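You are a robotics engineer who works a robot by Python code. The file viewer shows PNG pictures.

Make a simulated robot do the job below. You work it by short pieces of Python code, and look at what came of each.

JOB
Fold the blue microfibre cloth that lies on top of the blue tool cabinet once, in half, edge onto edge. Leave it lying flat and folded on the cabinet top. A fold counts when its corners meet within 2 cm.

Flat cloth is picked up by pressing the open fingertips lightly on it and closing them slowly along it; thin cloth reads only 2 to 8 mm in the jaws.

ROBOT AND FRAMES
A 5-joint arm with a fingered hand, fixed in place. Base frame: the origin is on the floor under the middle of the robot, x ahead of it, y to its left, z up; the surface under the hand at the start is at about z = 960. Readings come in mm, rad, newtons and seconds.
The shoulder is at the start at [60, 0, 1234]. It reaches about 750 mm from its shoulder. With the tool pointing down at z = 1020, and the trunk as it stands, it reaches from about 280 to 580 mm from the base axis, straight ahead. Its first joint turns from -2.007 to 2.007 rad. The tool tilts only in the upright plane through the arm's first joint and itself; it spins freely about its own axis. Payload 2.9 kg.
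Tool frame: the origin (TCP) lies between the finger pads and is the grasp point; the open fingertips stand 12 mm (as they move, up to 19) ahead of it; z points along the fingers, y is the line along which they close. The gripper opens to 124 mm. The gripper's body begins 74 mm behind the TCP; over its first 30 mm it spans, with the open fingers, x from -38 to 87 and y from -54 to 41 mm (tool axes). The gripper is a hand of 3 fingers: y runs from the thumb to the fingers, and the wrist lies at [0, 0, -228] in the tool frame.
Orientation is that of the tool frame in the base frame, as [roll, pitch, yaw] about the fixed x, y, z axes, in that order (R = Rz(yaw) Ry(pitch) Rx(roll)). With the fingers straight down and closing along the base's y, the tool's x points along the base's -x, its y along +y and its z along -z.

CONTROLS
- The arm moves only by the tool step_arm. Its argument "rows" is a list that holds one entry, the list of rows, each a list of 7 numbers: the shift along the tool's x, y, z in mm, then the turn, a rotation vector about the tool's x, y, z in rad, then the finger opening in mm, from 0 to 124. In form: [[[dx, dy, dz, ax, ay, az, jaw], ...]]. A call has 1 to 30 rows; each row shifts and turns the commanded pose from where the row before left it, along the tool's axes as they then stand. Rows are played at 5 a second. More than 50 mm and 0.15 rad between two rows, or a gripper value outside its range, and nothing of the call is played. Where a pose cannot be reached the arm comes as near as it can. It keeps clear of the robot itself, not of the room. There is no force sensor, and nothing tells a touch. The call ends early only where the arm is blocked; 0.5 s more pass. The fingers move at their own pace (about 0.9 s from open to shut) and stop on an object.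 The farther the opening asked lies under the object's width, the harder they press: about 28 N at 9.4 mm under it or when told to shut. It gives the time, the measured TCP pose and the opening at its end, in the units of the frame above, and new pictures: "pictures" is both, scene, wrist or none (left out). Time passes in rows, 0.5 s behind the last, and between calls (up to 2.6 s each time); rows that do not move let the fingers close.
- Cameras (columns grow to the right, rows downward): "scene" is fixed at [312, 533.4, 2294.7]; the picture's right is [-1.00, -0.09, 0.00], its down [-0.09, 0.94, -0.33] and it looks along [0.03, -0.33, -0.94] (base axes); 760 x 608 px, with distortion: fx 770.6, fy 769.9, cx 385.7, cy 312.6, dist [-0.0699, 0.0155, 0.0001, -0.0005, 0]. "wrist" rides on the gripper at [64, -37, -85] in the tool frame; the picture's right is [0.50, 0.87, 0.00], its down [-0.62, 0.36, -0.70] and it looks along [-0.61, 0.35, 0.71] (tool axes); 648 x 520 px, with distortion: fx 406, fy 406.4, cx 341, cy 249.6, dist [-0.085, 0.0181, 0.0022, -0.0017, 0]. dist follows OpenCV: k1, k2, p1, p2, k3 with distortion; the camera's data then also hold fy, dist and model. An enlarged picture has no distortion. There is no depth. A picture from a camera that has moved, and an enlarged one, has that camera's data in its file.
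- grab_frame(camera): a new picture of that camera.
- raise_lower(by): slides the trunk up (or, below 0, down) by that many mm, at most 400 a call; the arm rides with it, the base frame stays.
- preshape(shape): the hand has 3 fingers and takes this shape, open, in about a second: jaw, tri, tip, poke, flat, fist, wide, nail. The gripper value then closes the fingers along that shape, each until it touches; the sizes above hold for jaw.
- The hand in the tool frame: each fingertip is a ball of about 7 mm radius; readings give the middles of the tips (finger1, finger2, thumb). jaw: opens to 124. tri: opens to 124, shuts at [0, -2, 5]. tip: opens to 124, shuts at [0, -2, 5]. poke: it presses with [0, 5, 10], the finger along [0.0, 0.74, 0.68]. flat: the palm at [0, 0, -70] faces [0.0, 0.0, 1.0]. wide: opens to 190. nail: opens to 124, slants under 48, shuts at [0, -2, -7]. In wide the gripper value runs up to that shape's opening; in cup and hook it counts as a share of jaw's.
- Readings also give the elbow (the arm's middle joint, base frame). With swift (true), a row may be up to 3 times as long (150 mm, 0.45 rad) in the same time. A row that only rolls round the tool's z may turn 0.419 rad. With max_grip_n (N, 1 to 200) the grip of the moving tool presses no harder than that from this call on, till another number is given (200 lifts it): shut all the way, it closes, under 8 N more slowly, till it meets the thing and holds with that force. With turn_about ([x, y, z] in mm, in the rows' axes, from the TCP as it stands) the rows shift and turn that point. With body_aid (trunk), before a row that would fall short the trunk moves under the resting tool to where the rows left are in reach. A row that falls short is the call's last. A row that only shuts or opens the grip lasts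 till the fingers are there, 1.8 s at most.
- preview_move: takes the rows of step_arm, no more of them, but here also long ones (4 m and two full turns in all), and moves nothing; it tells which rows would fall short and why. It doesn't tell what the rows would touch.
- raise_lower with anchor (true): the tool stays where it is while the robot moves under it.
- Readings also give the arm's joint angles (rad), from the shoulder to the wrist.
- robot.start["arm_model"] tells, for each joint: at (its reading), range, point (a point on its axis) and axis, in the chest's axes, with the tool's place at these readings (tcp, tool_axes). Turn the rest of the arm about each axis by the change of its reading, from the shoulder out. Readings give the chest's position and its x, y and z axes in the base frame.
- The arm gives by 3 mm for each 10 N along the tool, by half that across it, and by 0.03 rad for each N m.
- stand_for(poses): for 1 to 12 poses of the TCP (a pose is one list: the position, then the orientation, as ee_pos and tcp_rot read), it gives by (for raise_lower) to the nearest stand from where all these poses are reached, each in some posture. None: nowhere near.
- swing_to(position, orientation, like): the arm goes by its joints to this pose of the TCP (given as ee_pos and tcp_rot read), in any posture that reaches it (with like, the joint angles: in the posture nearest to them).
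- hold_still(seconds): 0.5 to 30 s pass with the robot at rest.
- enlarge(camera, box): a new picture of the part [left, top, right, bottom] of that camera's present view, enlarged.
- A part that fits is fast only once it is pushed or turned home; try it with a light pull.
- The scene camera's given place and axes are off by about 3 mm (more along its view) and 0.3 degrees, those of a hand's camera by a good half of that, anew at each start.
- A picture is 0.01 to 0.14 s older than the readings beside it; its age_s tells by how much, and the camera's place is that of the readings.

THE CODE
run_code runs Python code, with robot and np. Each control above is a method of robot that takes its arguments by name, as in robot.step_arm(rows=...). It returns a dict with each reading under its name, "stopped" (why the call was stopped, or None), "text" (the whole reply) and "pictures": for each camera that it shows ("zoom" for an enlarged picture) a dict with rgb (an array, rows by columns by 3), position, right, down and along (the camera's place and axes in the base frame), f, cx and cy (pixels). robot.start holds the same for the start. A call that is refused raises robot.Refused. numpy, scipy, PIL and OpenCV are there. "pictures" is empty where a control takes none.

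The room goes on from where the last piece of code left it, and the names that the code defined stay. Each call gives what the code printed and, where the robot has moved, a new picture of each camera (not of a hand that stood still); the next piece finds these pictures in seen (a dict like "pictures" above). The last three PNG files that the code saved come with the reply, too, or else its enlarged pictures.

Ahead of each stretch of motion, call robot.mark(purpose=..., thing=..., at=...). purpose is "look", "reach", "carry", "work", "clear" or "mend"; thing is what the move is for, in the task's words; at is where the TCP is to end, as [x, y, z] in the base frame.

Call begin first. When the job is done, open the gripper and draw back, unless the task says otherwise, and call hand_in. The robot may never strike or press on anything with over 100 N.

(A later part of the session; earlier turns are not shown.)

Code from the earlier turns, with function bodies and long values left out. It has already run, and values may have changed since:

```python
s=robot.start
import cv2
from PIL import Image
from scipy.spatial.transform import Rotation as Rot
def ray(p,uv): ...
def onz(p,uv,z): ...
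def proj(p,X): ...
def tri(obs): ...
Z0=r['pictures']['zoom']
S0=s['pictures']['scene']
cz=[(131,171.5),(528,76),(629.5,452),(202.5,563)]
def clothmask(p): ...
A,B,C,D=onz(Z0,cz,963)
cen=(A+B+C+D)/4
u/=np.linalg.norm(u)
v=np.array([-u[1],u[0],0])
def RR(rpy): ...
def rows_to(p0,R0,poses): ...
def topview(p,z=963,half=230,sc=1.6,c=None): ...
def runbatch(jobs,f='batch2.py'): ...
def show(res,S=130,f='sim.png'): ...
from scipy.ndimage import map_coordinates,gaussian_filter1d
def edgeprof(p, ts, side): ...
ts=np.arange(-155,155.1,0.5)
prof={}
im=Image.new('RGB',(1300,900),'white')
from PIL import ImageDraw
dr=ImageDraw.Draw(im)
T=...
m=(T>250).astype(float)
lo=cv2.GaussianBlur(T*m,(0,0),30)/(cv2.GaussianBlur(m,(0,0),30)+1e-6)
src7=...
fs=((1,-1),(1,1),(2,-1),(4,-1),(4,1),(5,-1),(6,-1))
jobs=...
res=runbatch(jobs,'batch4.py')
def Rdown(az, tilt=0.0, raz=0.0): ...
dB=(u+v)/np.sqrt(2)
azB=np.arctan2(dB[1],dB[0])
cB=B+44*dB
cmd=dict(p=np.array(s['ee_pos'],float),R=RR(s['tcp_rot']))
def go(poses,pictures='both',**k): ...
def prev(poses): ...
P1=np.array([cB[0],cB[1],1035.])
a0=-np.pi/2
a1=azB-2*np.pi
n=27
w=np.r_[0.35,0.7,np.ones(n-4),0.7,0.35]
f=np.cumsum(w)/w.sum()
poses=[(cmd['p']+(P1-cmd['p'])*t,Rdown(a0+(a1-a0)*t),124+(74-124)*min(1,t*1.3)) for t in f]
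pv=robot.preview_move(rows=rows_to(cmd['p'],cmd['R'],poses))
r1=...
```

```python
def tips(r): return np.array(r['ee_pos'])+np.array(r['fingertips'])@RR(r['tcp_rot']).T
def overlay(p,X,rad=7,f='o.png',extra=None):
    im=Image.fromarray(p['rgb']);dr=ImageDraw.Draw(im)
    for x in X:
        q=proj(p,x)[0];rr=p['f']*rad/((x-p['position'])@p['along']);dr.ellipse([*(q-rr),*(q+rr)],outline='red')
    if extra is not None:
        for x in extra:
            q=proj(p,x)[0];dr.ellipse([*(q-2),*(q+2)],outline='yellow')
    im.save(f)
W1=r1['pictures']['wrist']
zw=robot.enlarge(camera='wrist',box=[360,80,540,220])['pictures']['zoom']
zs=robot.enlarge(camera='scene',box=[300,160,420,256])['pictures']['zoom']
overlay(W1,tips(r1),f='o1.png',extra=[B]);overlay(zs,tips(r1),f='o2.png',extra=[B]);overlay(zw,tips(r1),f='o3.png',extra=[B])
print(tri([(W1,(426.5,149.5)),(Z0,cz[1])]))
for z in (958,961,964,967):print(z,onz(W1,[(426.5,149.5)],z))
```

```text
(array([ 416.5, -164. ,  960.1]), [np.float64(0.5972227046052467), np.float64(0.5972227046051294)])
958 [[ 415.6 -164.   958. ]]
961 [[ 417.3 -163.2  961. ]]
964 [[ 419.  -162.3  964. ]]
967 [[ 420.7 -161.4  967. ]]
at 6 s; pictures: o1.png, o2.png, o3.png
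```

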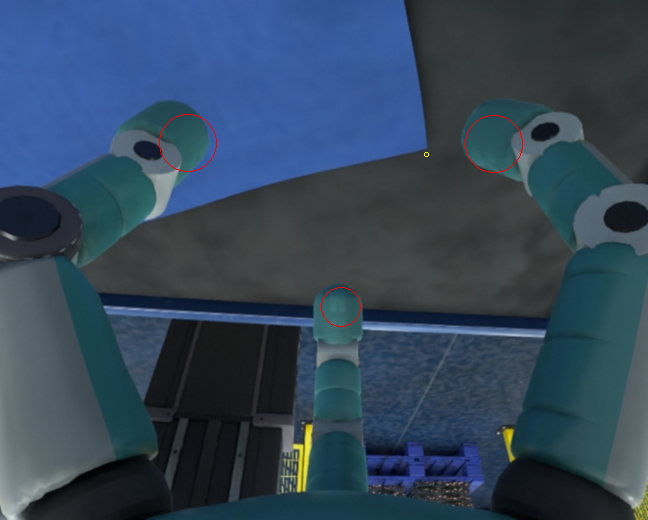

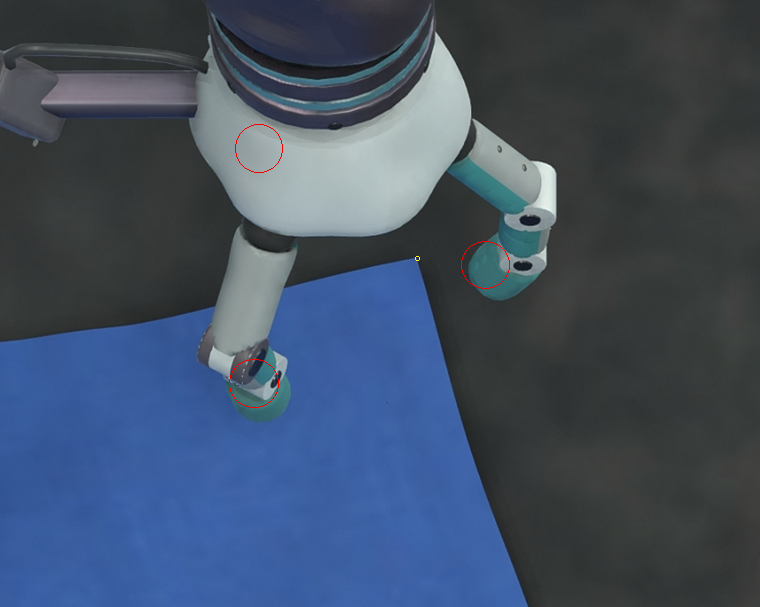

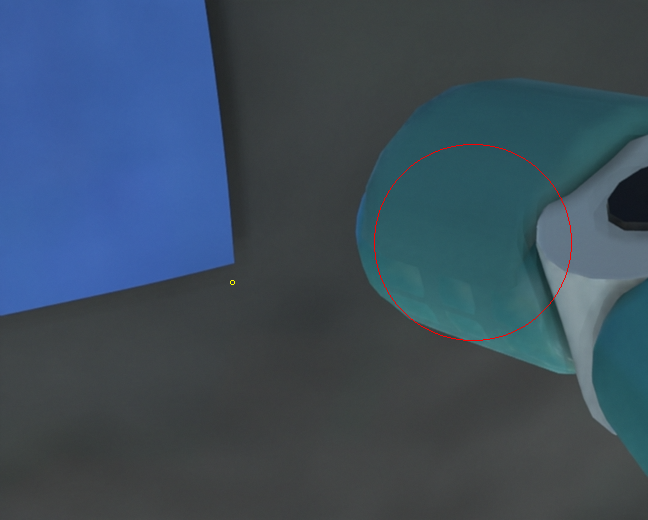

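```python
Rg=cmd['R']
r2=go([([cB[0],cB[1],z],Rg,74) for z in (1023,1005,992,986)])
W2=r2['pictures']['wrist']
q=proj(W2,[417,-163.3,961])[0];print(q)
zw2=robot.enlarge(camera='wrist',box=[int(q[0]-80),int(q[1]-64),int(q[0]+80),int(q[1]+64)])['pictures']['zoom']
```

```text
time_s: 7.8
ee_pos: [432.3, -123.3, 986.0]
tcp_rot: [3.14, 0.001, -0.426]
gripper_width: 74.0
shape: jaw
fingertips: [[38.4, 22.2, 4.5], [-38.6, 22.2, 4.7], [0.3, -44.2, 4.6]]
joint angles: [0.325, 0.892, 0.0, 1.716, 0.0, 0.536, 1.672]
elbow: [298.5, -80.8, 1392.5]
joints allow a turn about the tool's z of: [1.222, -4.538]
trunk travel left (down, up): [-775.0, 215.0]
chest position: [1.4, 0.5, 1233.6]
chest axes: [[1.0, 0.0, -0.0009], [0.0, 1.0, -0.0005], [0.0009, 0.0005, 1.0]]
stopped None cmd [ 434.4 -123.1  986. ] diff [-2.1 -0.2  0. ]
[444.5 221.7]
at 8 s; pictures: scene, wrist, 051_zoom.png
```

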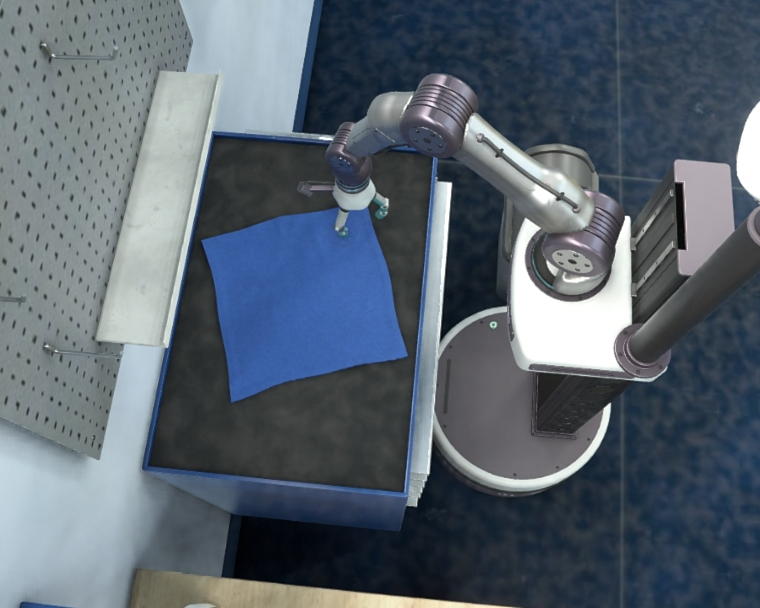

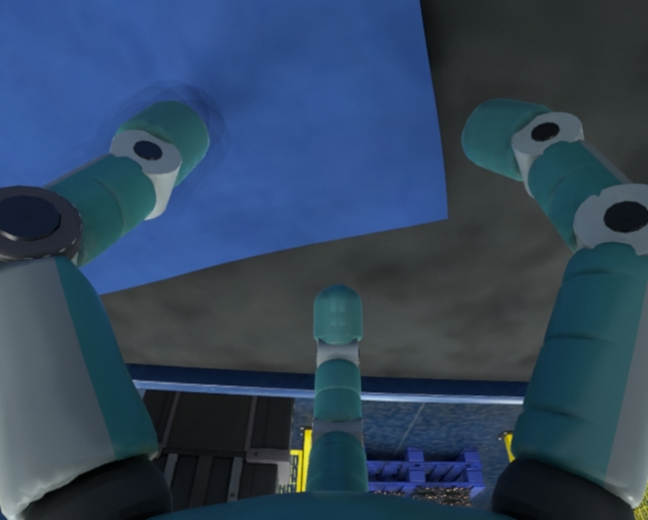

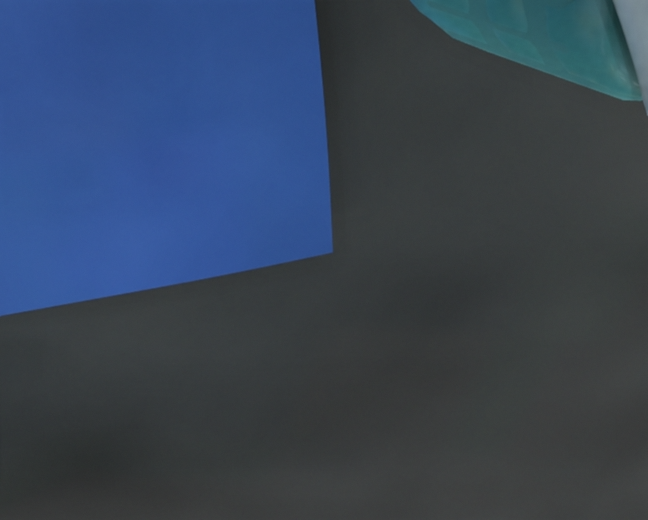

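```python
print(tri([(zw,(234,263)),(zw2,(332.5,252.5))]))
print(tri([(Z0,cz[1]),(zw2,(332.5,252.5))]))
print(W1['position'],W2['position'])
for z in (958,961,964,967):print(z,onz(zw,[(234,263)],z),onz(zw2,[(332.5,252.5)],z))
print(tips(r2))
```

```text
(array([ 417.3, -164.1,  959.6]), [np.float64(0.5382867629030152), np.float64(0.5382867629032445)])
(array([ 416.5, -165.3,  958.4]), [np.float64(0.19078209489014678), np.float64(0.19078209489005948)])
[ 508.2 -115.5 1121.2] [ 507.7 -116.9 1071.7]
958 [[ 416.1 -164.1  958. ]] [[ 416.2 -165.3  958. ]]
961 [[ 417.8 -163.2  961. ]] [[ 418.7 -164.   961. ]]
964 [[ 419.5 -162.4  964. ]] [[ 421.1 -162.7  964. ]]
967 [[ 421.2 -161.5  967. ]] [[ 423.5 -161.5  967. ]]
[[ 458.1 -159.4  981.5]
 [ 388.  -127.6  981.4]
 [ 450.8  -83.2  981.3]]
at 8 s; pictures: none, as the robot has not moved
```

```python
r3=go([([cB[0]+0.7,cB[1],z],Rg,74) for z in (980,975,971.5,970)])
print(tips(r3))
zw3=robot.enlarge(camera='wrist',box=[80,40,320,230])['pictures']['zoom']
```

```text
time_s: 8.8
ee_pos: [434.4, -123.6, 973.1]
tcp_rot: [-3.142, 0.001, -0.426]
gripper_width: 73.7
shape: jaw
fingertips: [[38.4, 22.2, 4.5], [-38.6, 22.2, 4.7], [0.3, -44.2, 4.6]]
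joint angles: [0.323, 0.932, 0.0, 1.7, 0.0, 0.511, 1.674]
elbow: [301.7, -82.3, 1383.5]
joints allow a turn about the tool's z of: [1.222, -4.538]
trunk travel left (down, up): [-775.0, 215.0]
chest position: [0.4, 0.9, 1234.7]
chest axes: [[1.0, 0.0, -0.0005], [0.0, 1.0, -0.0006], [0.0005, 0.0006, 1.0]]
stopped None cmd [ 435.1 -123.1  970. ] diff [-0.7 -0.5  3.1]
[[ 460.2 -159.7  968.6]
 [ 390.1 -127.9  968.4]
 [ 452.9  -83.5  968.5]]
at 9 s; pictures: scene, wrist, 054_zoom.png
```

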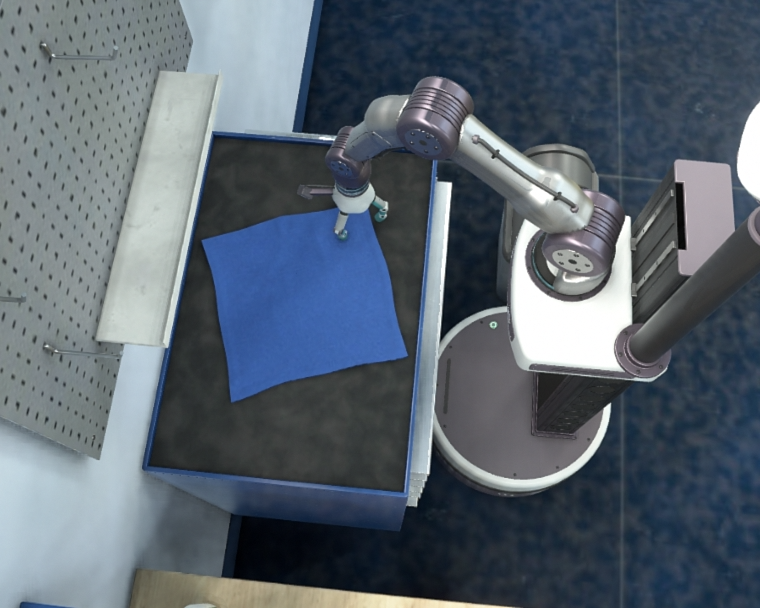

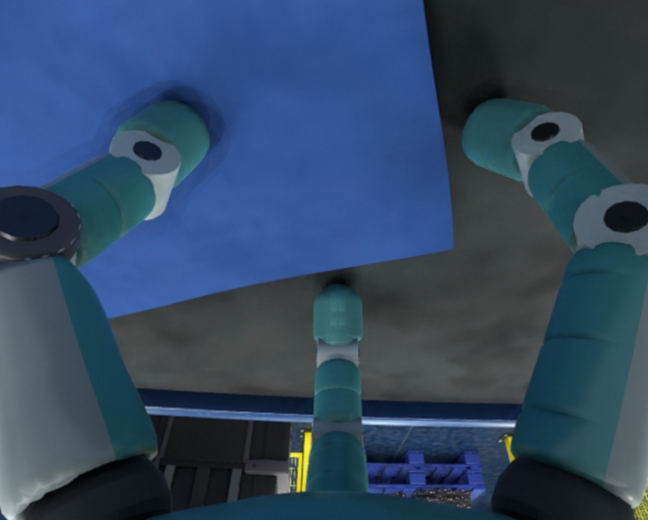

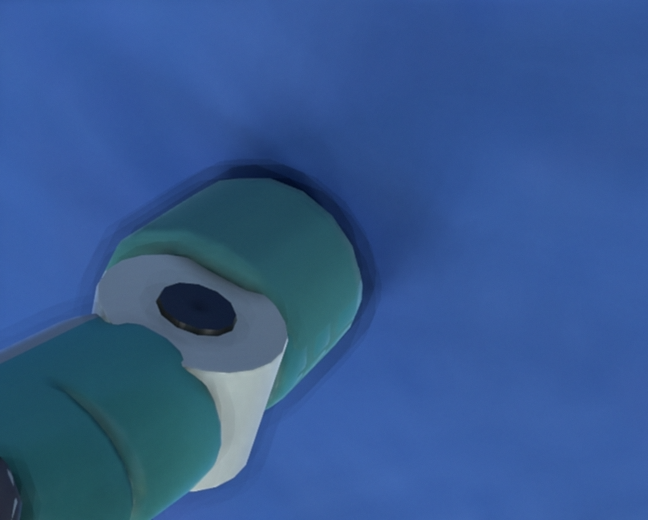

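```python
AM=s['arm_model']
def fk(q):
    R=np.eye(3);t=np.zeros(3)
    for i in range(7):
        a=np.array(AM['axis'][i]);
        if not a.any():continue
        Ri=Rot.from_rotvec(a/np.linalg.norm(a)*(q[i]-AM['at'][i])).as_matrix();p=np.array(AM['point'][i]);t=t+R@(p-Ri@p);R=R@Ri
    return R@AM['tcp']+t+[0.5,1.2,1233.2]
for r_ in (s,r1,r2,r3):print(r_['joint angles'],fk(r_['joint angles']),r_['ee_pos'],r_['pictures']['wrist']['position'])
W3=r3['pictures']['wrist']
print(onz(W1,[(426.5,149.5)],960),onz(W2,[(447,218.5)],960),onz(W3,[(453,248)],960))
print(onz(W1,[(426.5,149.5)],962),onz(W2,[(447,218.5)],962),onz(W3,[(453,248)],962))
zw3=robot.enlarge(camera='wrist',box=[280,240,400,336])['pictures']['zoom']
zs3=robot.enlarge(camera='scene',box=[300,170,420,266])['pictures']['zoom']
```

```text
[0.332, 0.391, 0.0, 1.515, 0.0, 1.237, -1.902] [ 406.5 -119.  1221. ] [407.1, -118.4, 1221.3] [ 342.3 -154.5 1307. ]
[0.321, 0.771, 0.0, 1.707, 0.0, 0.665, 1.677] [ 433.3 -123.5 1035.1] [435.1, -122.7, 1036.1] [ 508.2 -115.5 1121.2]
[0.325, 0.892, 0.0, 1.716, 0.0, 0.536, 1.672] [ 431.8 -124.6  986.1] [432.3, -123.3, 986.0] [ 507.7 -116.9 1071.7]
[0.323, 0.932, 0.0, 1.7, 0.0, 0.511, 1.674] [ 434.  -124.5  972.6] [434.4, -123.6, 973.1] [ 508.1 -115.  1057.3]
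[[ 416.7 -163.5  960. ]] [[ 417.8 -164.2  960. ]] [[ 416.9 -162.1  960. ]]
[[ 417.9 -162.9  962. ]] [[ 419.4 -163.4  962. ]] [[ 418.8 -161.2  962. ]]
at 9 s; pictures: 056_zoom.png, 057_zoom.png
```

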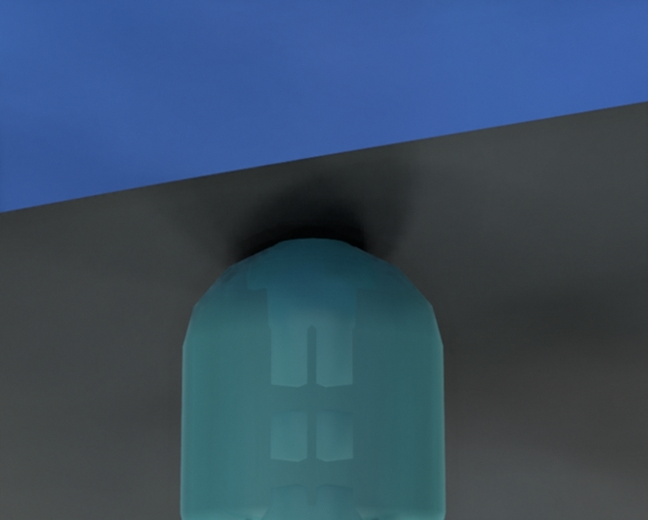

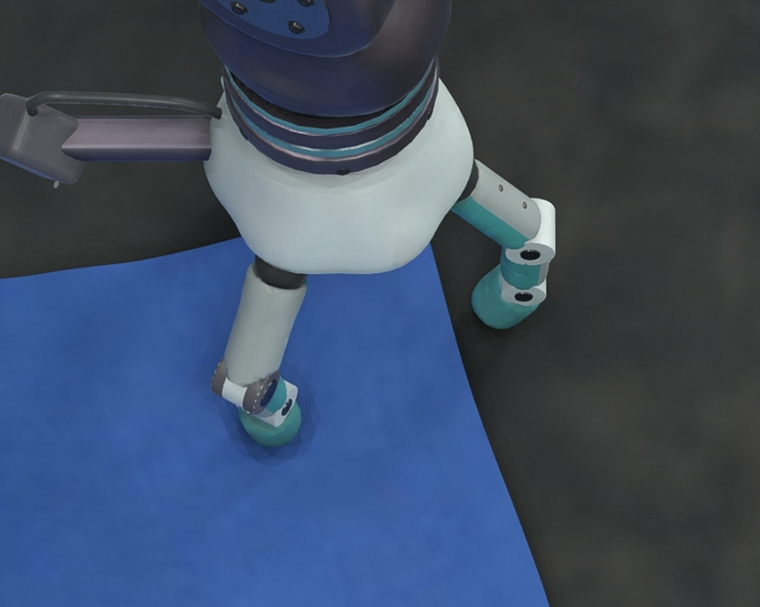

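```python
g0=np.array([cB[0]+0.7,cB[1],970.5])
r4=go([(g0+dB*(74-j)/2,Rg,j) for j in np.arange(69,28,-5)])
print(fk(r4['joint angles']))
zs=robot.enlarge(camera='scene',box=[290,175,410,271])['pictures']['zoom']
```

```text
time_s: 11.0
ee_pos: [443.6, -103.8, 975.3]
tcp_rot: [-3.142, 0.0, -0.426]
gripper_width: 18.0
shape: jaw
fingertips: [[6.1, 3.0, 5.8], [-3.9, 3.6, 5.5], [-0.7, -17.3, -0.1]]
joint angles: [0.267, 0.935, 0.0, 1.681, 0.0, 0.525, 1.73]
elbow: [307.9, -66.6, 1384.8]
joints allow a turn about the tool's z of: [1.222, -4.712]
trunk travel left (down, up): [-775.0, 215.0]
chest position: [-0.1, 1.3, 1234.8]
chest axes: [[1.0, 0.0001, -0.0001], [-0.0001, 1.0, -0.0009], [0.0001, 0.0009, 1.0]]
stopped None cmd [ 444.4 -102.6  970.5] diff [-0.8 -1.2  4.8]
[ 444.  -104.4  974.1]
at 11 s; pictures: scene, wrist, 059_zoom.png
```

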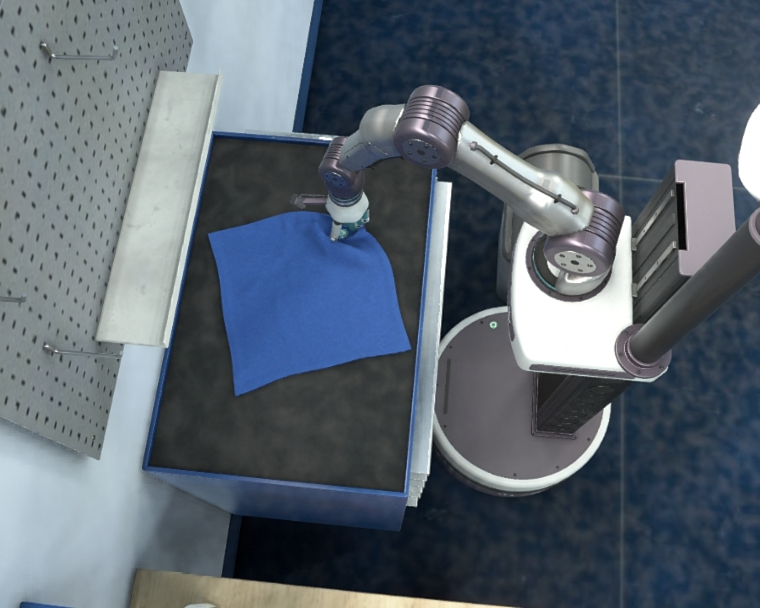

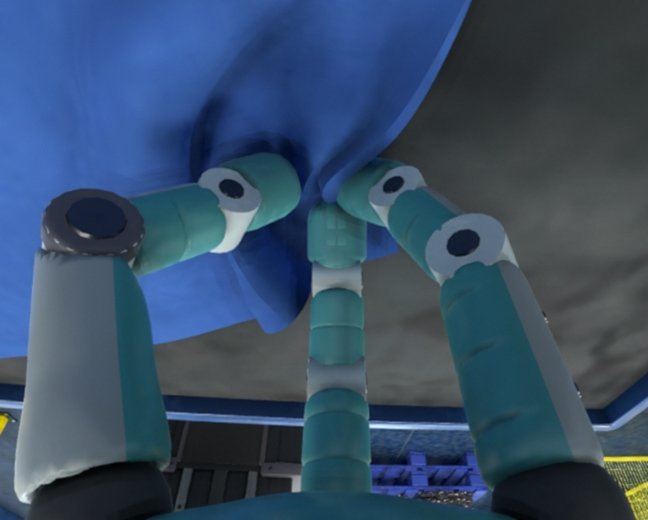

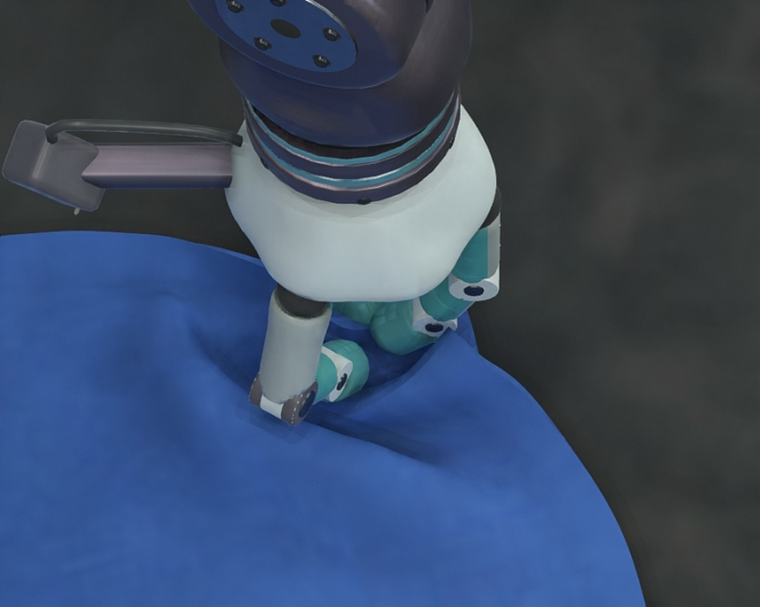

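```python
zw=robot.enlarge(camera='wrist',box=[210,100,470,340])['pictures']['zoom']
Z1=robot.enlarge(camera='scene',box=[190,170,430,410])['pictures']['zoom']
```

```text
at 13 s; pictures: 061_zoom.png, 062_zoom.png
```

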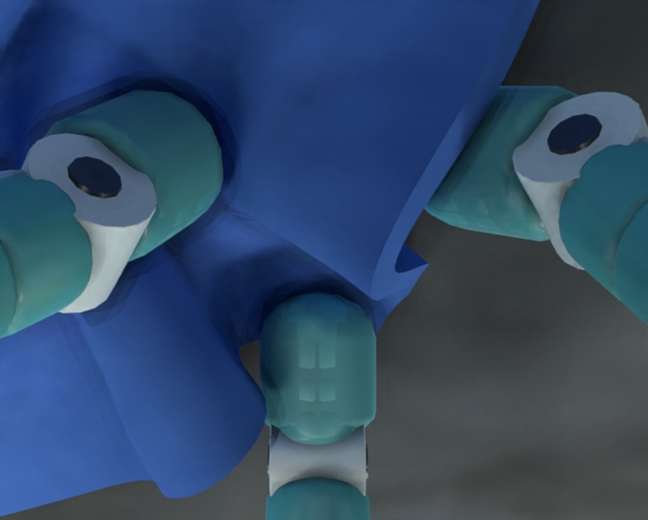

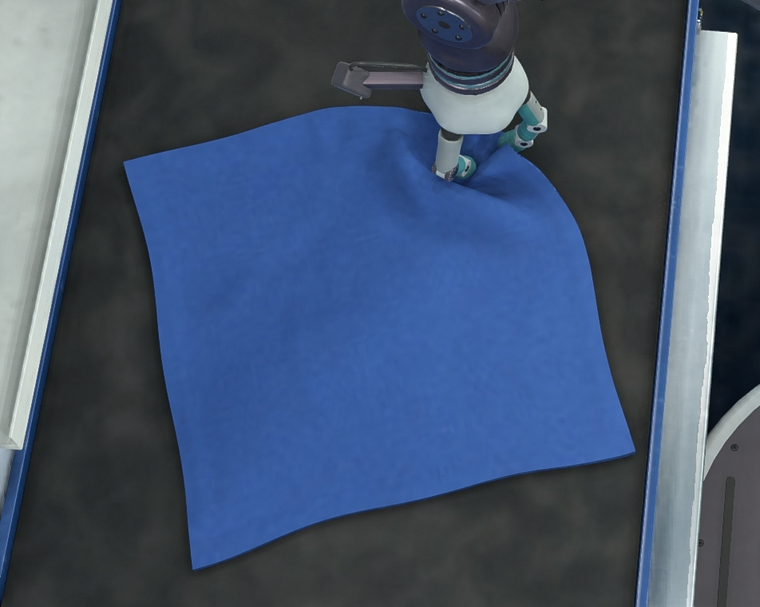

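```python
g=robot.grab_frame(camera='wrist');print(g['text']);print([k for k in g])
zs=robot.enlarge(camera='scene',box=[290,175,410,271])['pictures']['zoom']
Image.fromarray(g['pictures']['wrist']['rgb']).save('w.png');Image.fromarray(zs['rgb']).save('zs.png')
cz1=[(124,161.5),(635,452),(192.5,570)]
print(onz(Z1,cz1,962))
```

```text
taken
['stopped', 'text', 'taken', 'pictures']
[[709.5 -65.7 962. ]
 [304.3 127.3 962. ]
 [607.3 243.  962. ]]
at 13 s; pictures: w.png, zs.png
```

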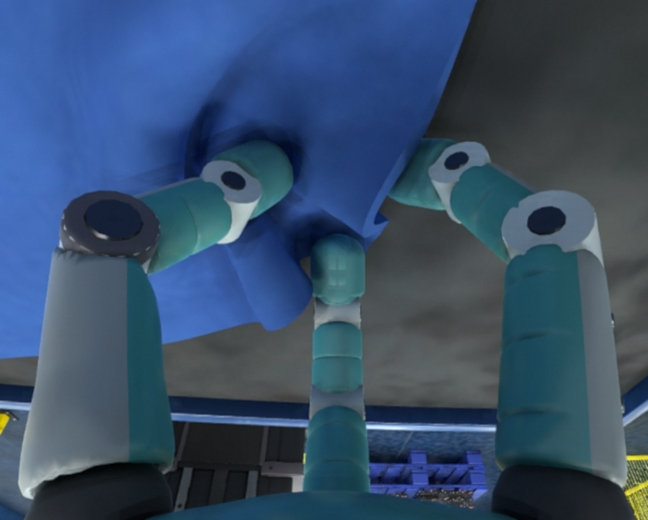

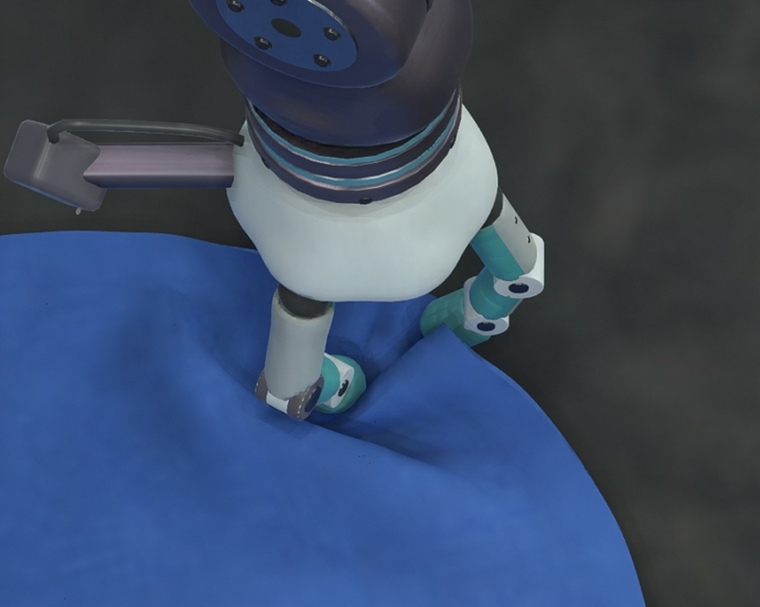

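```python
p=cmd['p'].copy()
r5=go([(p+dB*a+[0,0,b],Rg,j) for a,b,j in ((2,0.3,23),(4,0.6,17),(6,1,11),(8,1.3,5),(9,1.5,0),(9,1.5,0),(9,1.5,0))])
print(fk(r5['joint angles']))
zw=robot.enlarge(camera='wrist',box=[210,100,470,340])['pictures']['zoom']
zs=robot.enlarge(camera='scene',box=[290,175,410,271])['pictures']['zoom']
```

```text
time_s: 14.0
ee_pos: [449.2, -95.5, 974.6]
tcp_rot: [3.14, 0.001, -0.426]
gripper_width: 21.0
shape: jaw
fingertips: [[7.4, 3.9, 0.4], [-5.7, 4.3, 0.0], [-0.3, -9.0, 1.2]]
joint angles: [0.244, 0.939, 0.0, 1.672, 0.0, 0.532, 1.752]
elbow: [306.0, -60.8, 1380.2]
joints allow a turn about the tool's z of: [1.222, -4.712]
trunk travel left (down, up): [-775.0, 215.0]
chest position: [0.7, 1.0, 1233.8]
chest axes: [[1.0, 0.0, -0.0009], [0.0, 1.0, -0.0006], [0.0009, 0.0006, 1.0]]
stopped None cmd [448.1 -94.5 972. ] diff [ 1.1 -1.   2.6]
[447.3 -95.8 973.8]
at 14 s; pictures: scene, wrist, 066_zoom.png, 067_zoom.png
```

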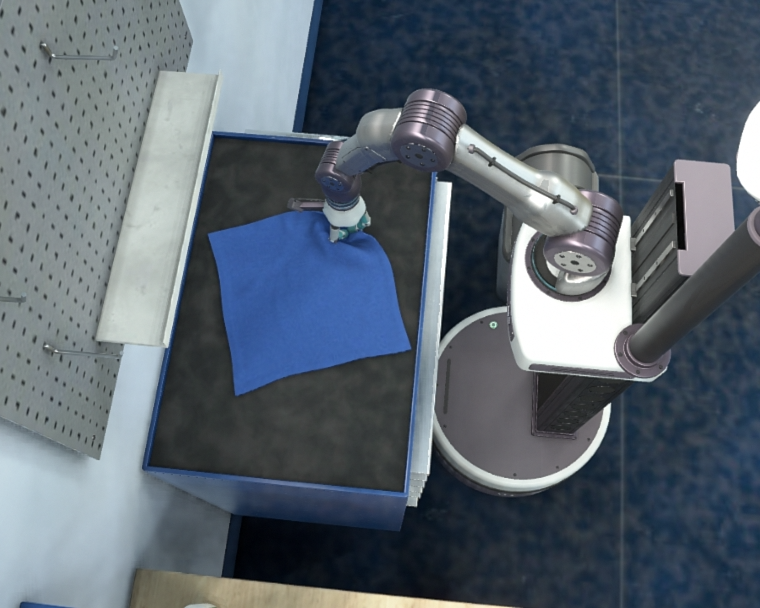

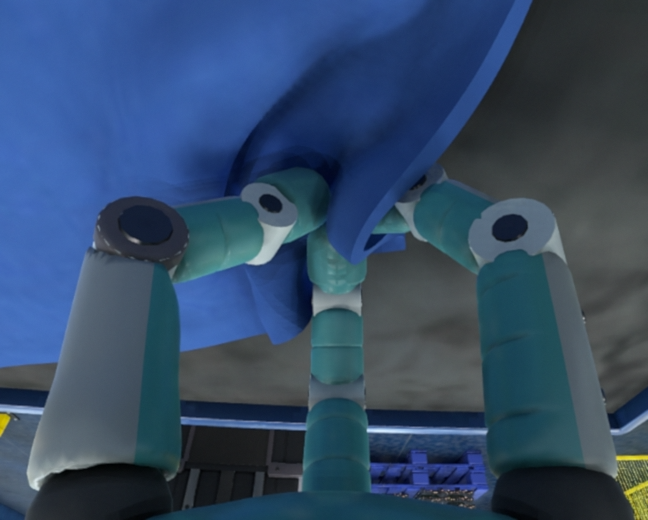

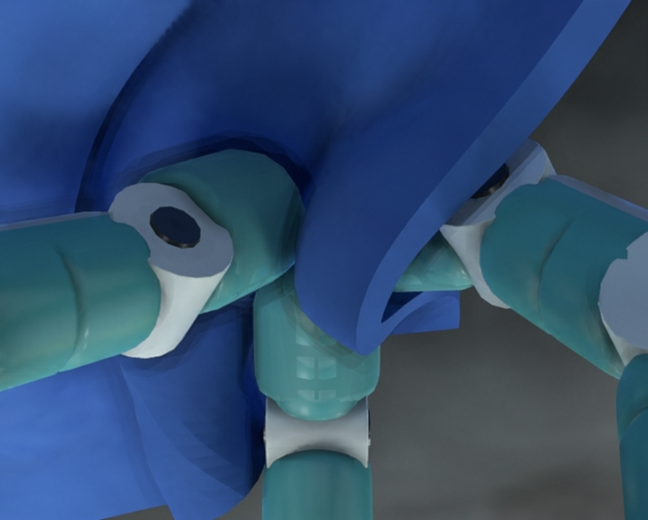

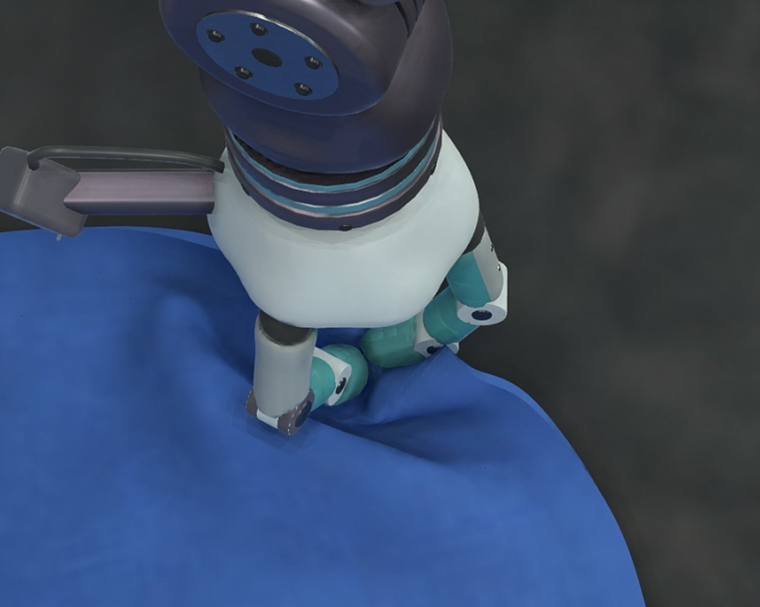

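```python
A1,C1,D1=onz(Z1,cz1,962)
c1=(A1+C1)/2;u1=(D1-C1)/np.linalg.norm(D1-C1);v1=np.array([-u1[1],u1[0],0]);print(c1,u1*100)
def W(a,b,h): return np.r_[(c1+a*u1+b*v1)[:2],972+h]
def UV(p): return np.array([(p-c1)@u1,(p-c1)@v1,p[2]-972])
print(UV(cmd['p']))
st=UV(cmd['p'])
robot.mark(purpose='work',thing='fold the blue microfibre cloth: near right corner onto near left corner',at=[float(x) for x in W(-125,130,8)])
poses=[(W(st[0]+a,st[1]+b,h),Rdown(azB+np.radians(d_)),0) for a,b,h,d_ in ((0,0,5,0),(-1,1,14,1),(-3,3,26,3),(-5,7,40,6),(-7,13,54,9),(-9,19,65,12),(-10,23,71,14))]
r6=go(poses)
Z2=robot.enlarge(camera='scene',box=[190,170,430,410])['pictures']['zoom']
```

```text
[506.9  30.8 962. ] [93.4 35.7  0. ]
[-99.5 -96.1   0. ]
time_s: 16.0
ee_pos: [429.7, -77.5, 1043.4]
tcp_rot: [3.14, 0.002, -0.182]
gripper_width: 20.7
shape: jaw
fingertips: [[7.4, 3.9, 0.4], [-5.7, 4.3, 0.0], [-0.3, -9.0, 1.2]]
joint angles: [0.208, 0.712, 0.0, 1.798, 0.0, 0.634, 1.546]
elbow: [269.1, -47.8, 1433.8]
joints allow a turn about the tool's z of: [1.396, -4.538]
trunk travel left (down, up): [-775.0, 215.0]
chest position: [0.6, 1.2, 1233.8]
chest axes: [[1.0, 0.0, -0.0009], [0.0, 1.0, -0.0008], [0.0009, 0.0008, 1.0]]
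stopped None cmd [ 430.6  -76.5 1043. ] diff [-0.9 -1.   0.4]
at 16 s; pictures: scene, wrist, 070_zoom.png
```

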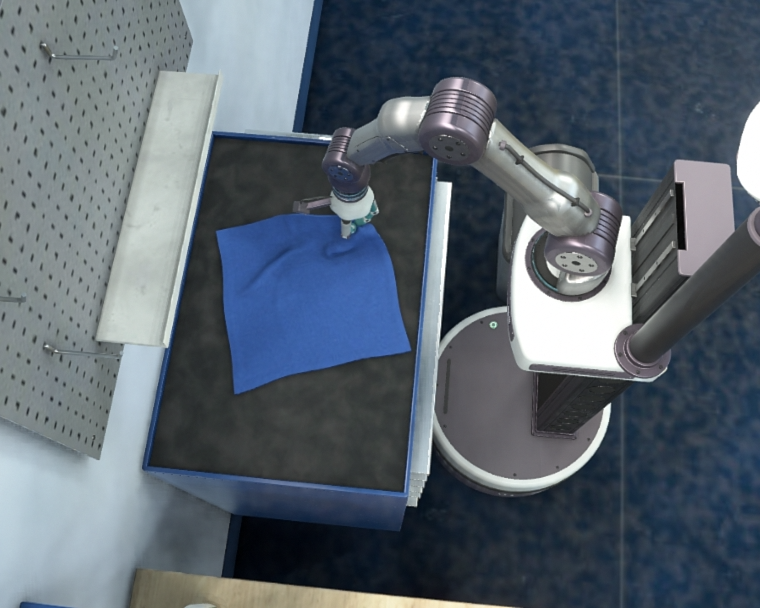

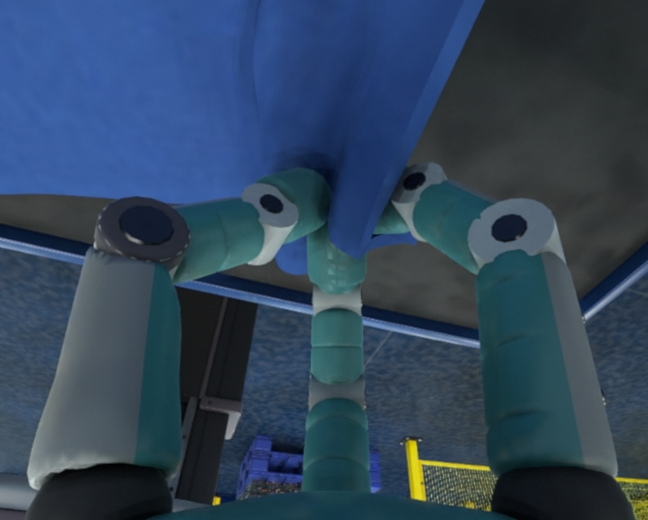

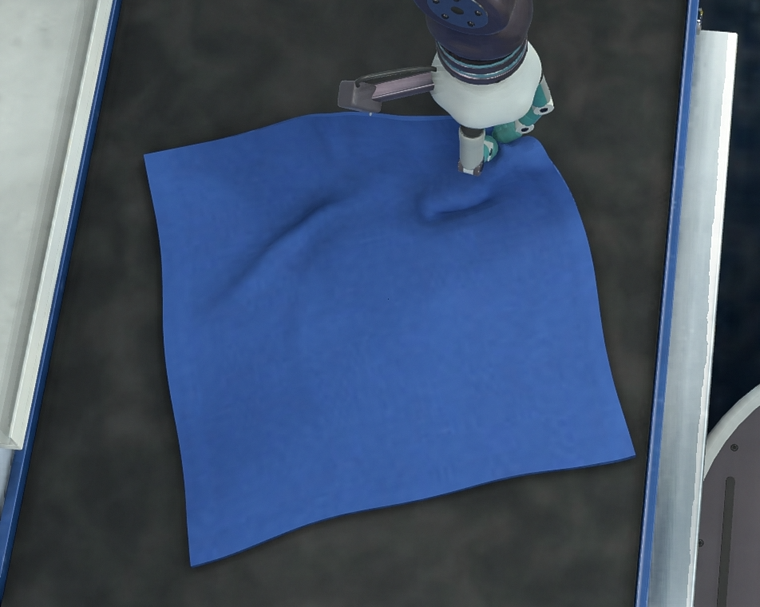

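```python
src8=r'''
from batch3 import *
def edgegrip(cl,sx,s0=0.05):
    # single layer, upright, on the AB edge
    M=[[sx*(0.162-s0)+a,-0.162+b] for a in(-0.007,0.007) for b in(0.010,0.026)]
    L0=np.array([[a,b,0] for a in(-0.007,0.007) for b in(-0.008,0.008)])
    cl.clamp(M,L0);c=np.array([sx*(0.162-s0),-0.144,0])
    cl.go([c,c+[-sx*0.008,0.02,0.012],[sx*0.1,-0.105,0.016]],rots=[[0,0,0],[-0.8,0,0],[-1.57,0,0]],T=0.7)
    return np.array([sx*0.1,-0.105,0.016])
def run4(job):
    N,c,mesh,sx,H=job;cl=C3(N=N,c=c,mesh=mesh,kd=0.05 if mesh=='soft' else 1,mu=0.9,mus=0.6);sn=[]
    p=edgegrip(cl,sx);p1=np.array([sx*0.11,-0.075,0.085]);R=[-1.57,0,0]
    cl.go([p,p1],rots=[R,R],T=0.6);cl.go([p1,p1],rots=[R,R],T=0.2,snap=sn,ns=1)
    pts=[p1]+[[sx*0.112,y,z] for y,z in zip((-0.04,0,0.05,0.1,0.13,0.14),((H+0.085)/2+0.005,H,H*0.95,H*0.7,H*0.4,0.025))]
    cl.go(pts,rots=[R]*7,speed=0.12,snap=sn,ns=4);cl.wait(0.7);sn.append(cl.x.copy())
    return job,cl.err(),sn
if __name__=='__main__':
    from multiprocessing import Pool
    jobs=pickle.load(open('jobs.pk','rb'))
    with Pool(2) as p:res=p.map(run4,jobs,1)
    pickle.dump(res,open('res.pk','wb'))
'''
open('batch5.py','w').write(src8)
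cfg=[(19,0.025,'one',-1),(19,0.025,'one',1),(19,0.04,'one',-1),(19,0.04,'one',1),(19,0.035,'alt',-1),(19,0.035,'soft',-1)]
jobs=[c_+(H,) for H in(0.06,0.125) for c_ in cfg]
res=runbatch(jobs,'batch5.py')
cc_={}
def getcl(j):
    if (j[0],j[2]) not in cc_:cc_[(j[0],j[2])]=C3(N=j[0],mesh=j[2])
    return cc_[(j[0],j[2])]
for k,f_ in ((0,'sim.png'),(6,'sim2.png')):
    Image.fromarray(np.vstack([np.hstack([draw(getcl(j),x,S=160,el=1.35,txt=str(j)) for x in sn]) for j,e,sn in res[k:k+6]])).save(f_)
for j,e,sn in res:print(j,e)
```

```text
68.55717897415161
(19, 0.025, 'one', -1, 0.06) [22, 315]
(19, 0.025, 'one', 1, 0.06) [1, 1]
(19, 0.04, 'one', -1, 0.06) [8, 10]
(19, 0.04, 'one', 1, 0.06) [1, 1]
(19, 0.035, 'alt', -1, 0.06) [1, 0]
(19, 0.035, 'soft', -1, 0.06) [1, 1]
(19, 0.025, 'one', -1, 0.125) [68, 307]
(19, 0.025, 'one', 1, 0.125) [1, 0]
(19, 0.04, 'one', -1, 0.125) [1, 1]
(19, 0.04, 'one', 1, 0.125) [1, 0]
(19, 0.035, 'alt', -1, 0.125) [0, 0]
(19, 0.035, 'soft', -1, 0.125) [1, 1]
at 16 s; pictures: sim.png, sim2.png
```

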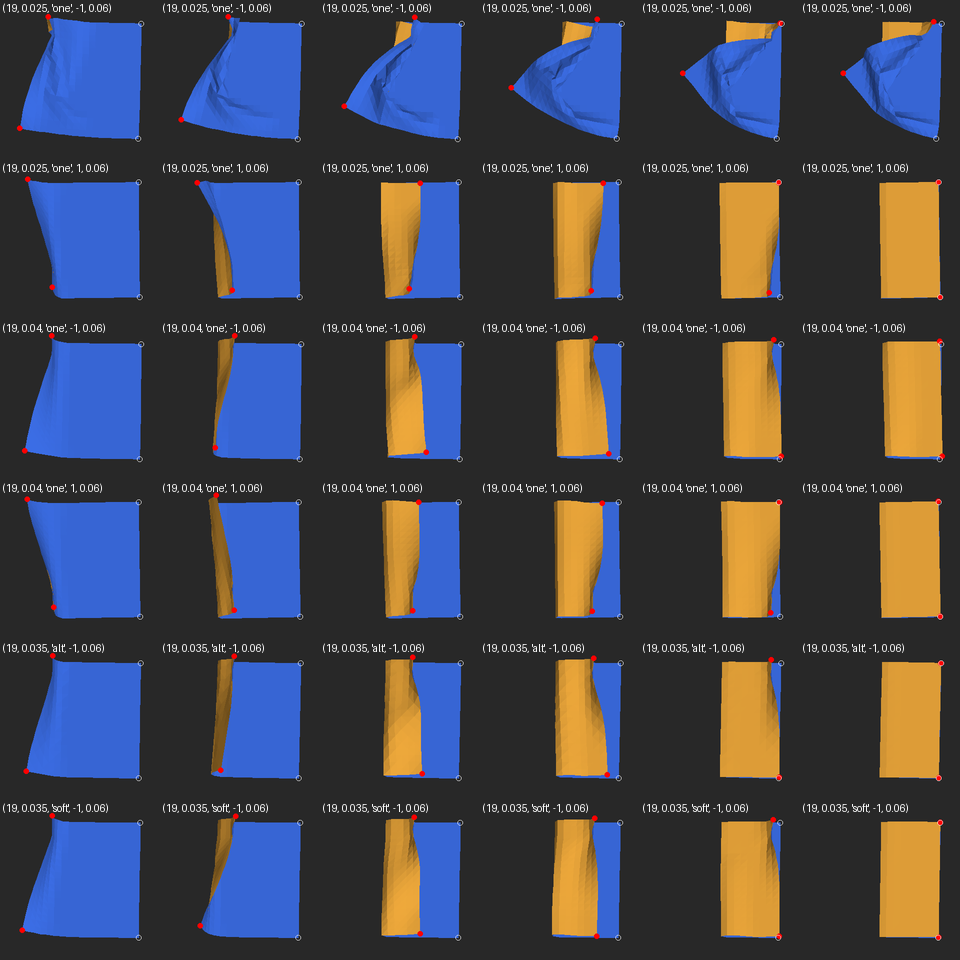

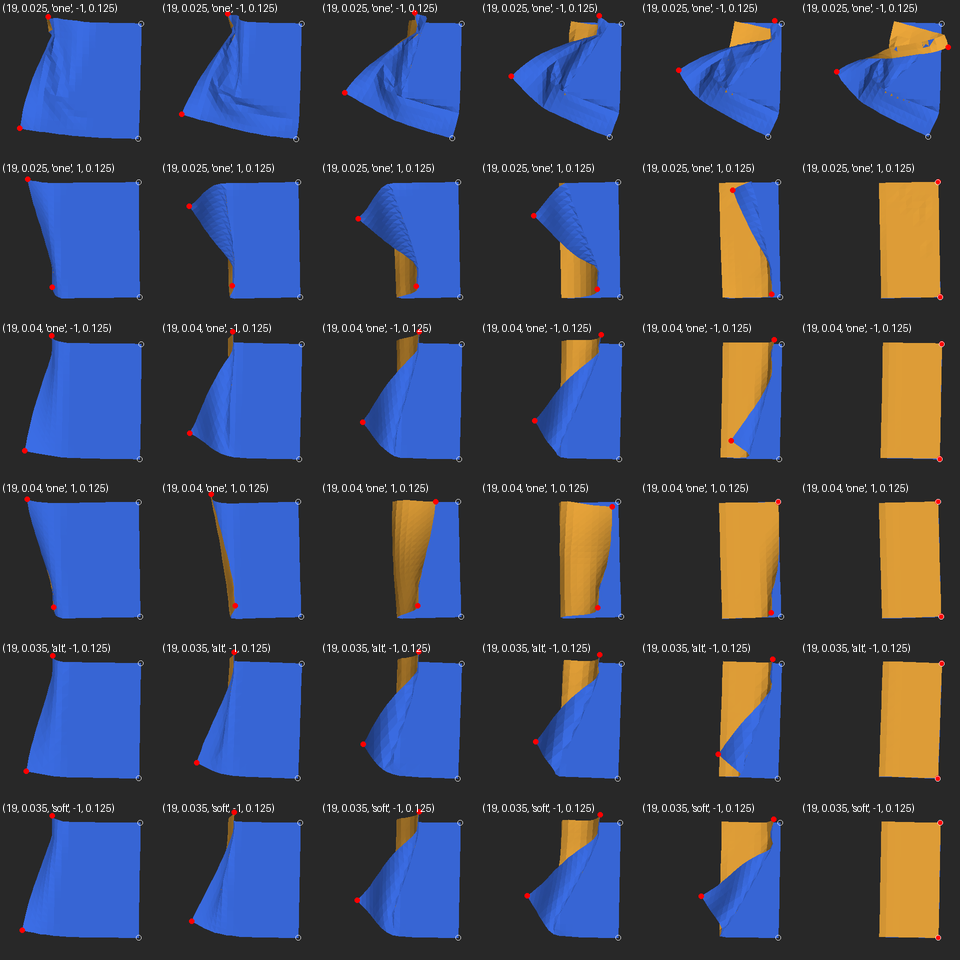

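```python
st=UV(cmd['p']);print(st)
poses=[(W(a,b,h),Rdown(azB+np.radians(14)),0) for a,b,h in ((-110,-67,73),(-111,-55,74),(-111,-41,73),(-112,-27,71),(-112,-13,68),(-112,-2,66),(-112,5,65))]
r7=go(poses)
Z3=robot.enlarge(camera='scene',box=[190,170,430,410])['pictures']['zoom']
```

```text
[-109.5  -73.1   71. ]
time_s: 20.5
ee_pos: [398.0, -3.8, 1037.9]
tcp_rot: [3.14, 0.002, -0.184]
gripper_width: 20.4
shape: jaw
fingertips: [[7.4, 3.9, 0.4], [-6.6, 4.6, -0.2], [-0.3, -9.0, 1.2]]
joint angles: [0.017, 0.641, 0.0, 2.005, 0.0, 0.497, 1.737]
elbow: [260.7, -5.6, 1448.9]
joints allow a turn about the tool's z of: [1.222, -4.712]
trunk travel left (down, up): [-775.0, 215.0]
chest position: [1.0, 1.8, 1234.1]
chest axes: [[1.0, 0.0, -0.0007], [0.0, 1.0, -0.0011], [0.0007, 0.0011, 1.0]]
stopped None cmd [ 400.4   -4.4 1037. ] diff [-2.4  0.6  0.9]
at 21 s; pictures: scene, wrist, 073_zoom.png
```

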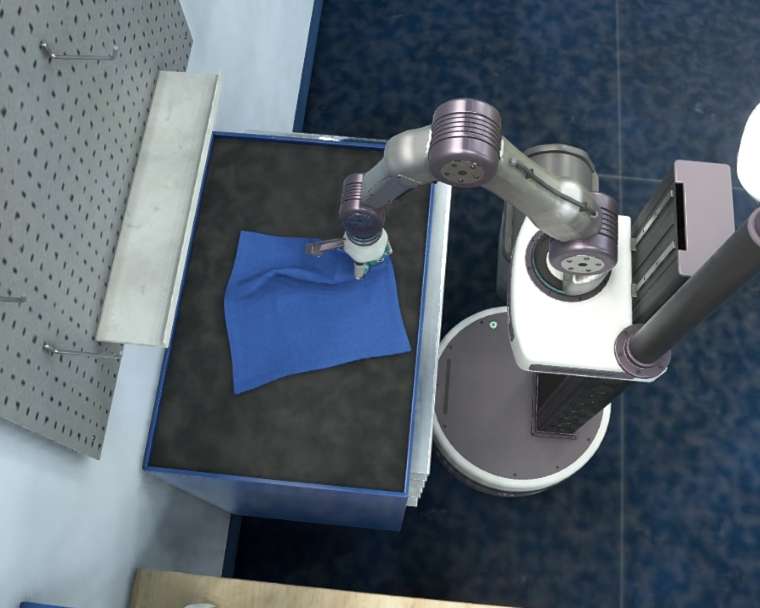

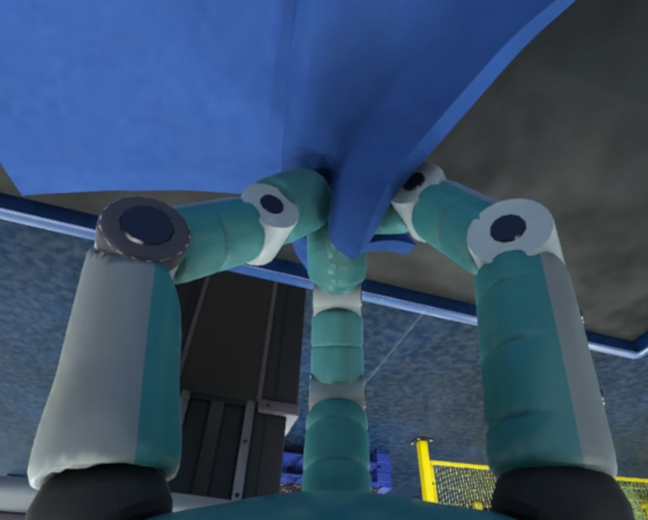

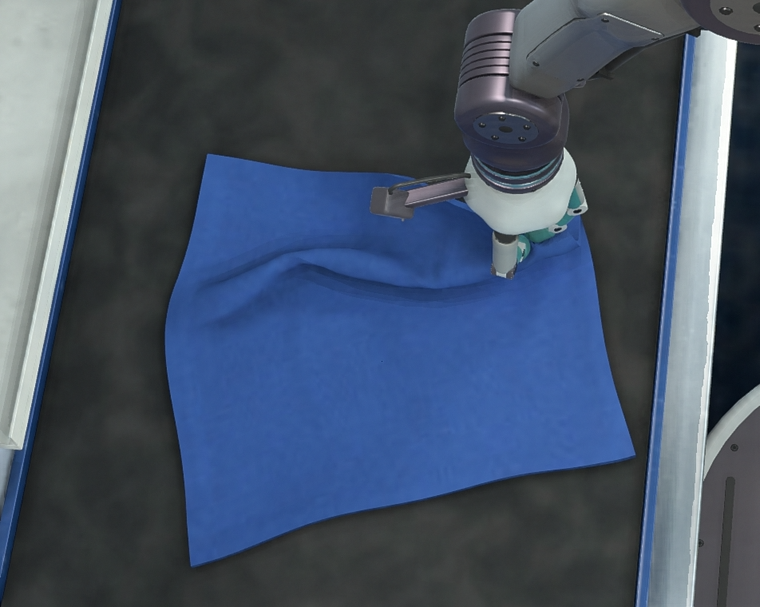

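```python
poses=[(W(a,b,h),Rdown(azB+np.radians(14)),0) for a,b,h in ((-112,12,66),(-112,26,67),(-112,42,67),(-112,58,65),(-112,74,61),(-112,88,55),(-112,99,48),(-112,105,43))]
r8=go(poses)
Z4=robot.enlarge(camera='scene',box=[190,170,430,410])['pictures']['zoom']
zs=robot.enlarge(camera='scene',box=[320,270,440,366])['pictures']['zoom']
```

```text
time_s: 25.2
ee_pos: [364.6, 89.3, 1016.1]
tcp_rot: [3.14, 0.002, -0.182]
gripper_width: 20.4
shape: jaw
fingertips: [[7.4, 3.9, 0.4], [-6.6, 4.6, -0.2], [-0.3, -9.0, 1.2]]
joint angles: [-0.279, 0.661, 0.0, 2.122, 0.0, 0.36, 2.033]
elbow: [260.9, 56.2, 1446.1]
joints allow a turn about the tool's z of: [0.873, -4.887]
trunk travel left (down, up): [-775.0, 215.0]
chest position: [0.9, 2.3, 1234.1]
chest axes: [[1.0, 0.0, -0.0006], [0.0, 1.0, -0.0016], [0.0006, 0.0016, 1.0]]
stopped None cmd [ 364.8   89.  1015. ] diff [-0.2  0.3  1.1]
at 25 s; pictures: scene, wrist, 076_zoom.png, 077_zoom.png
```

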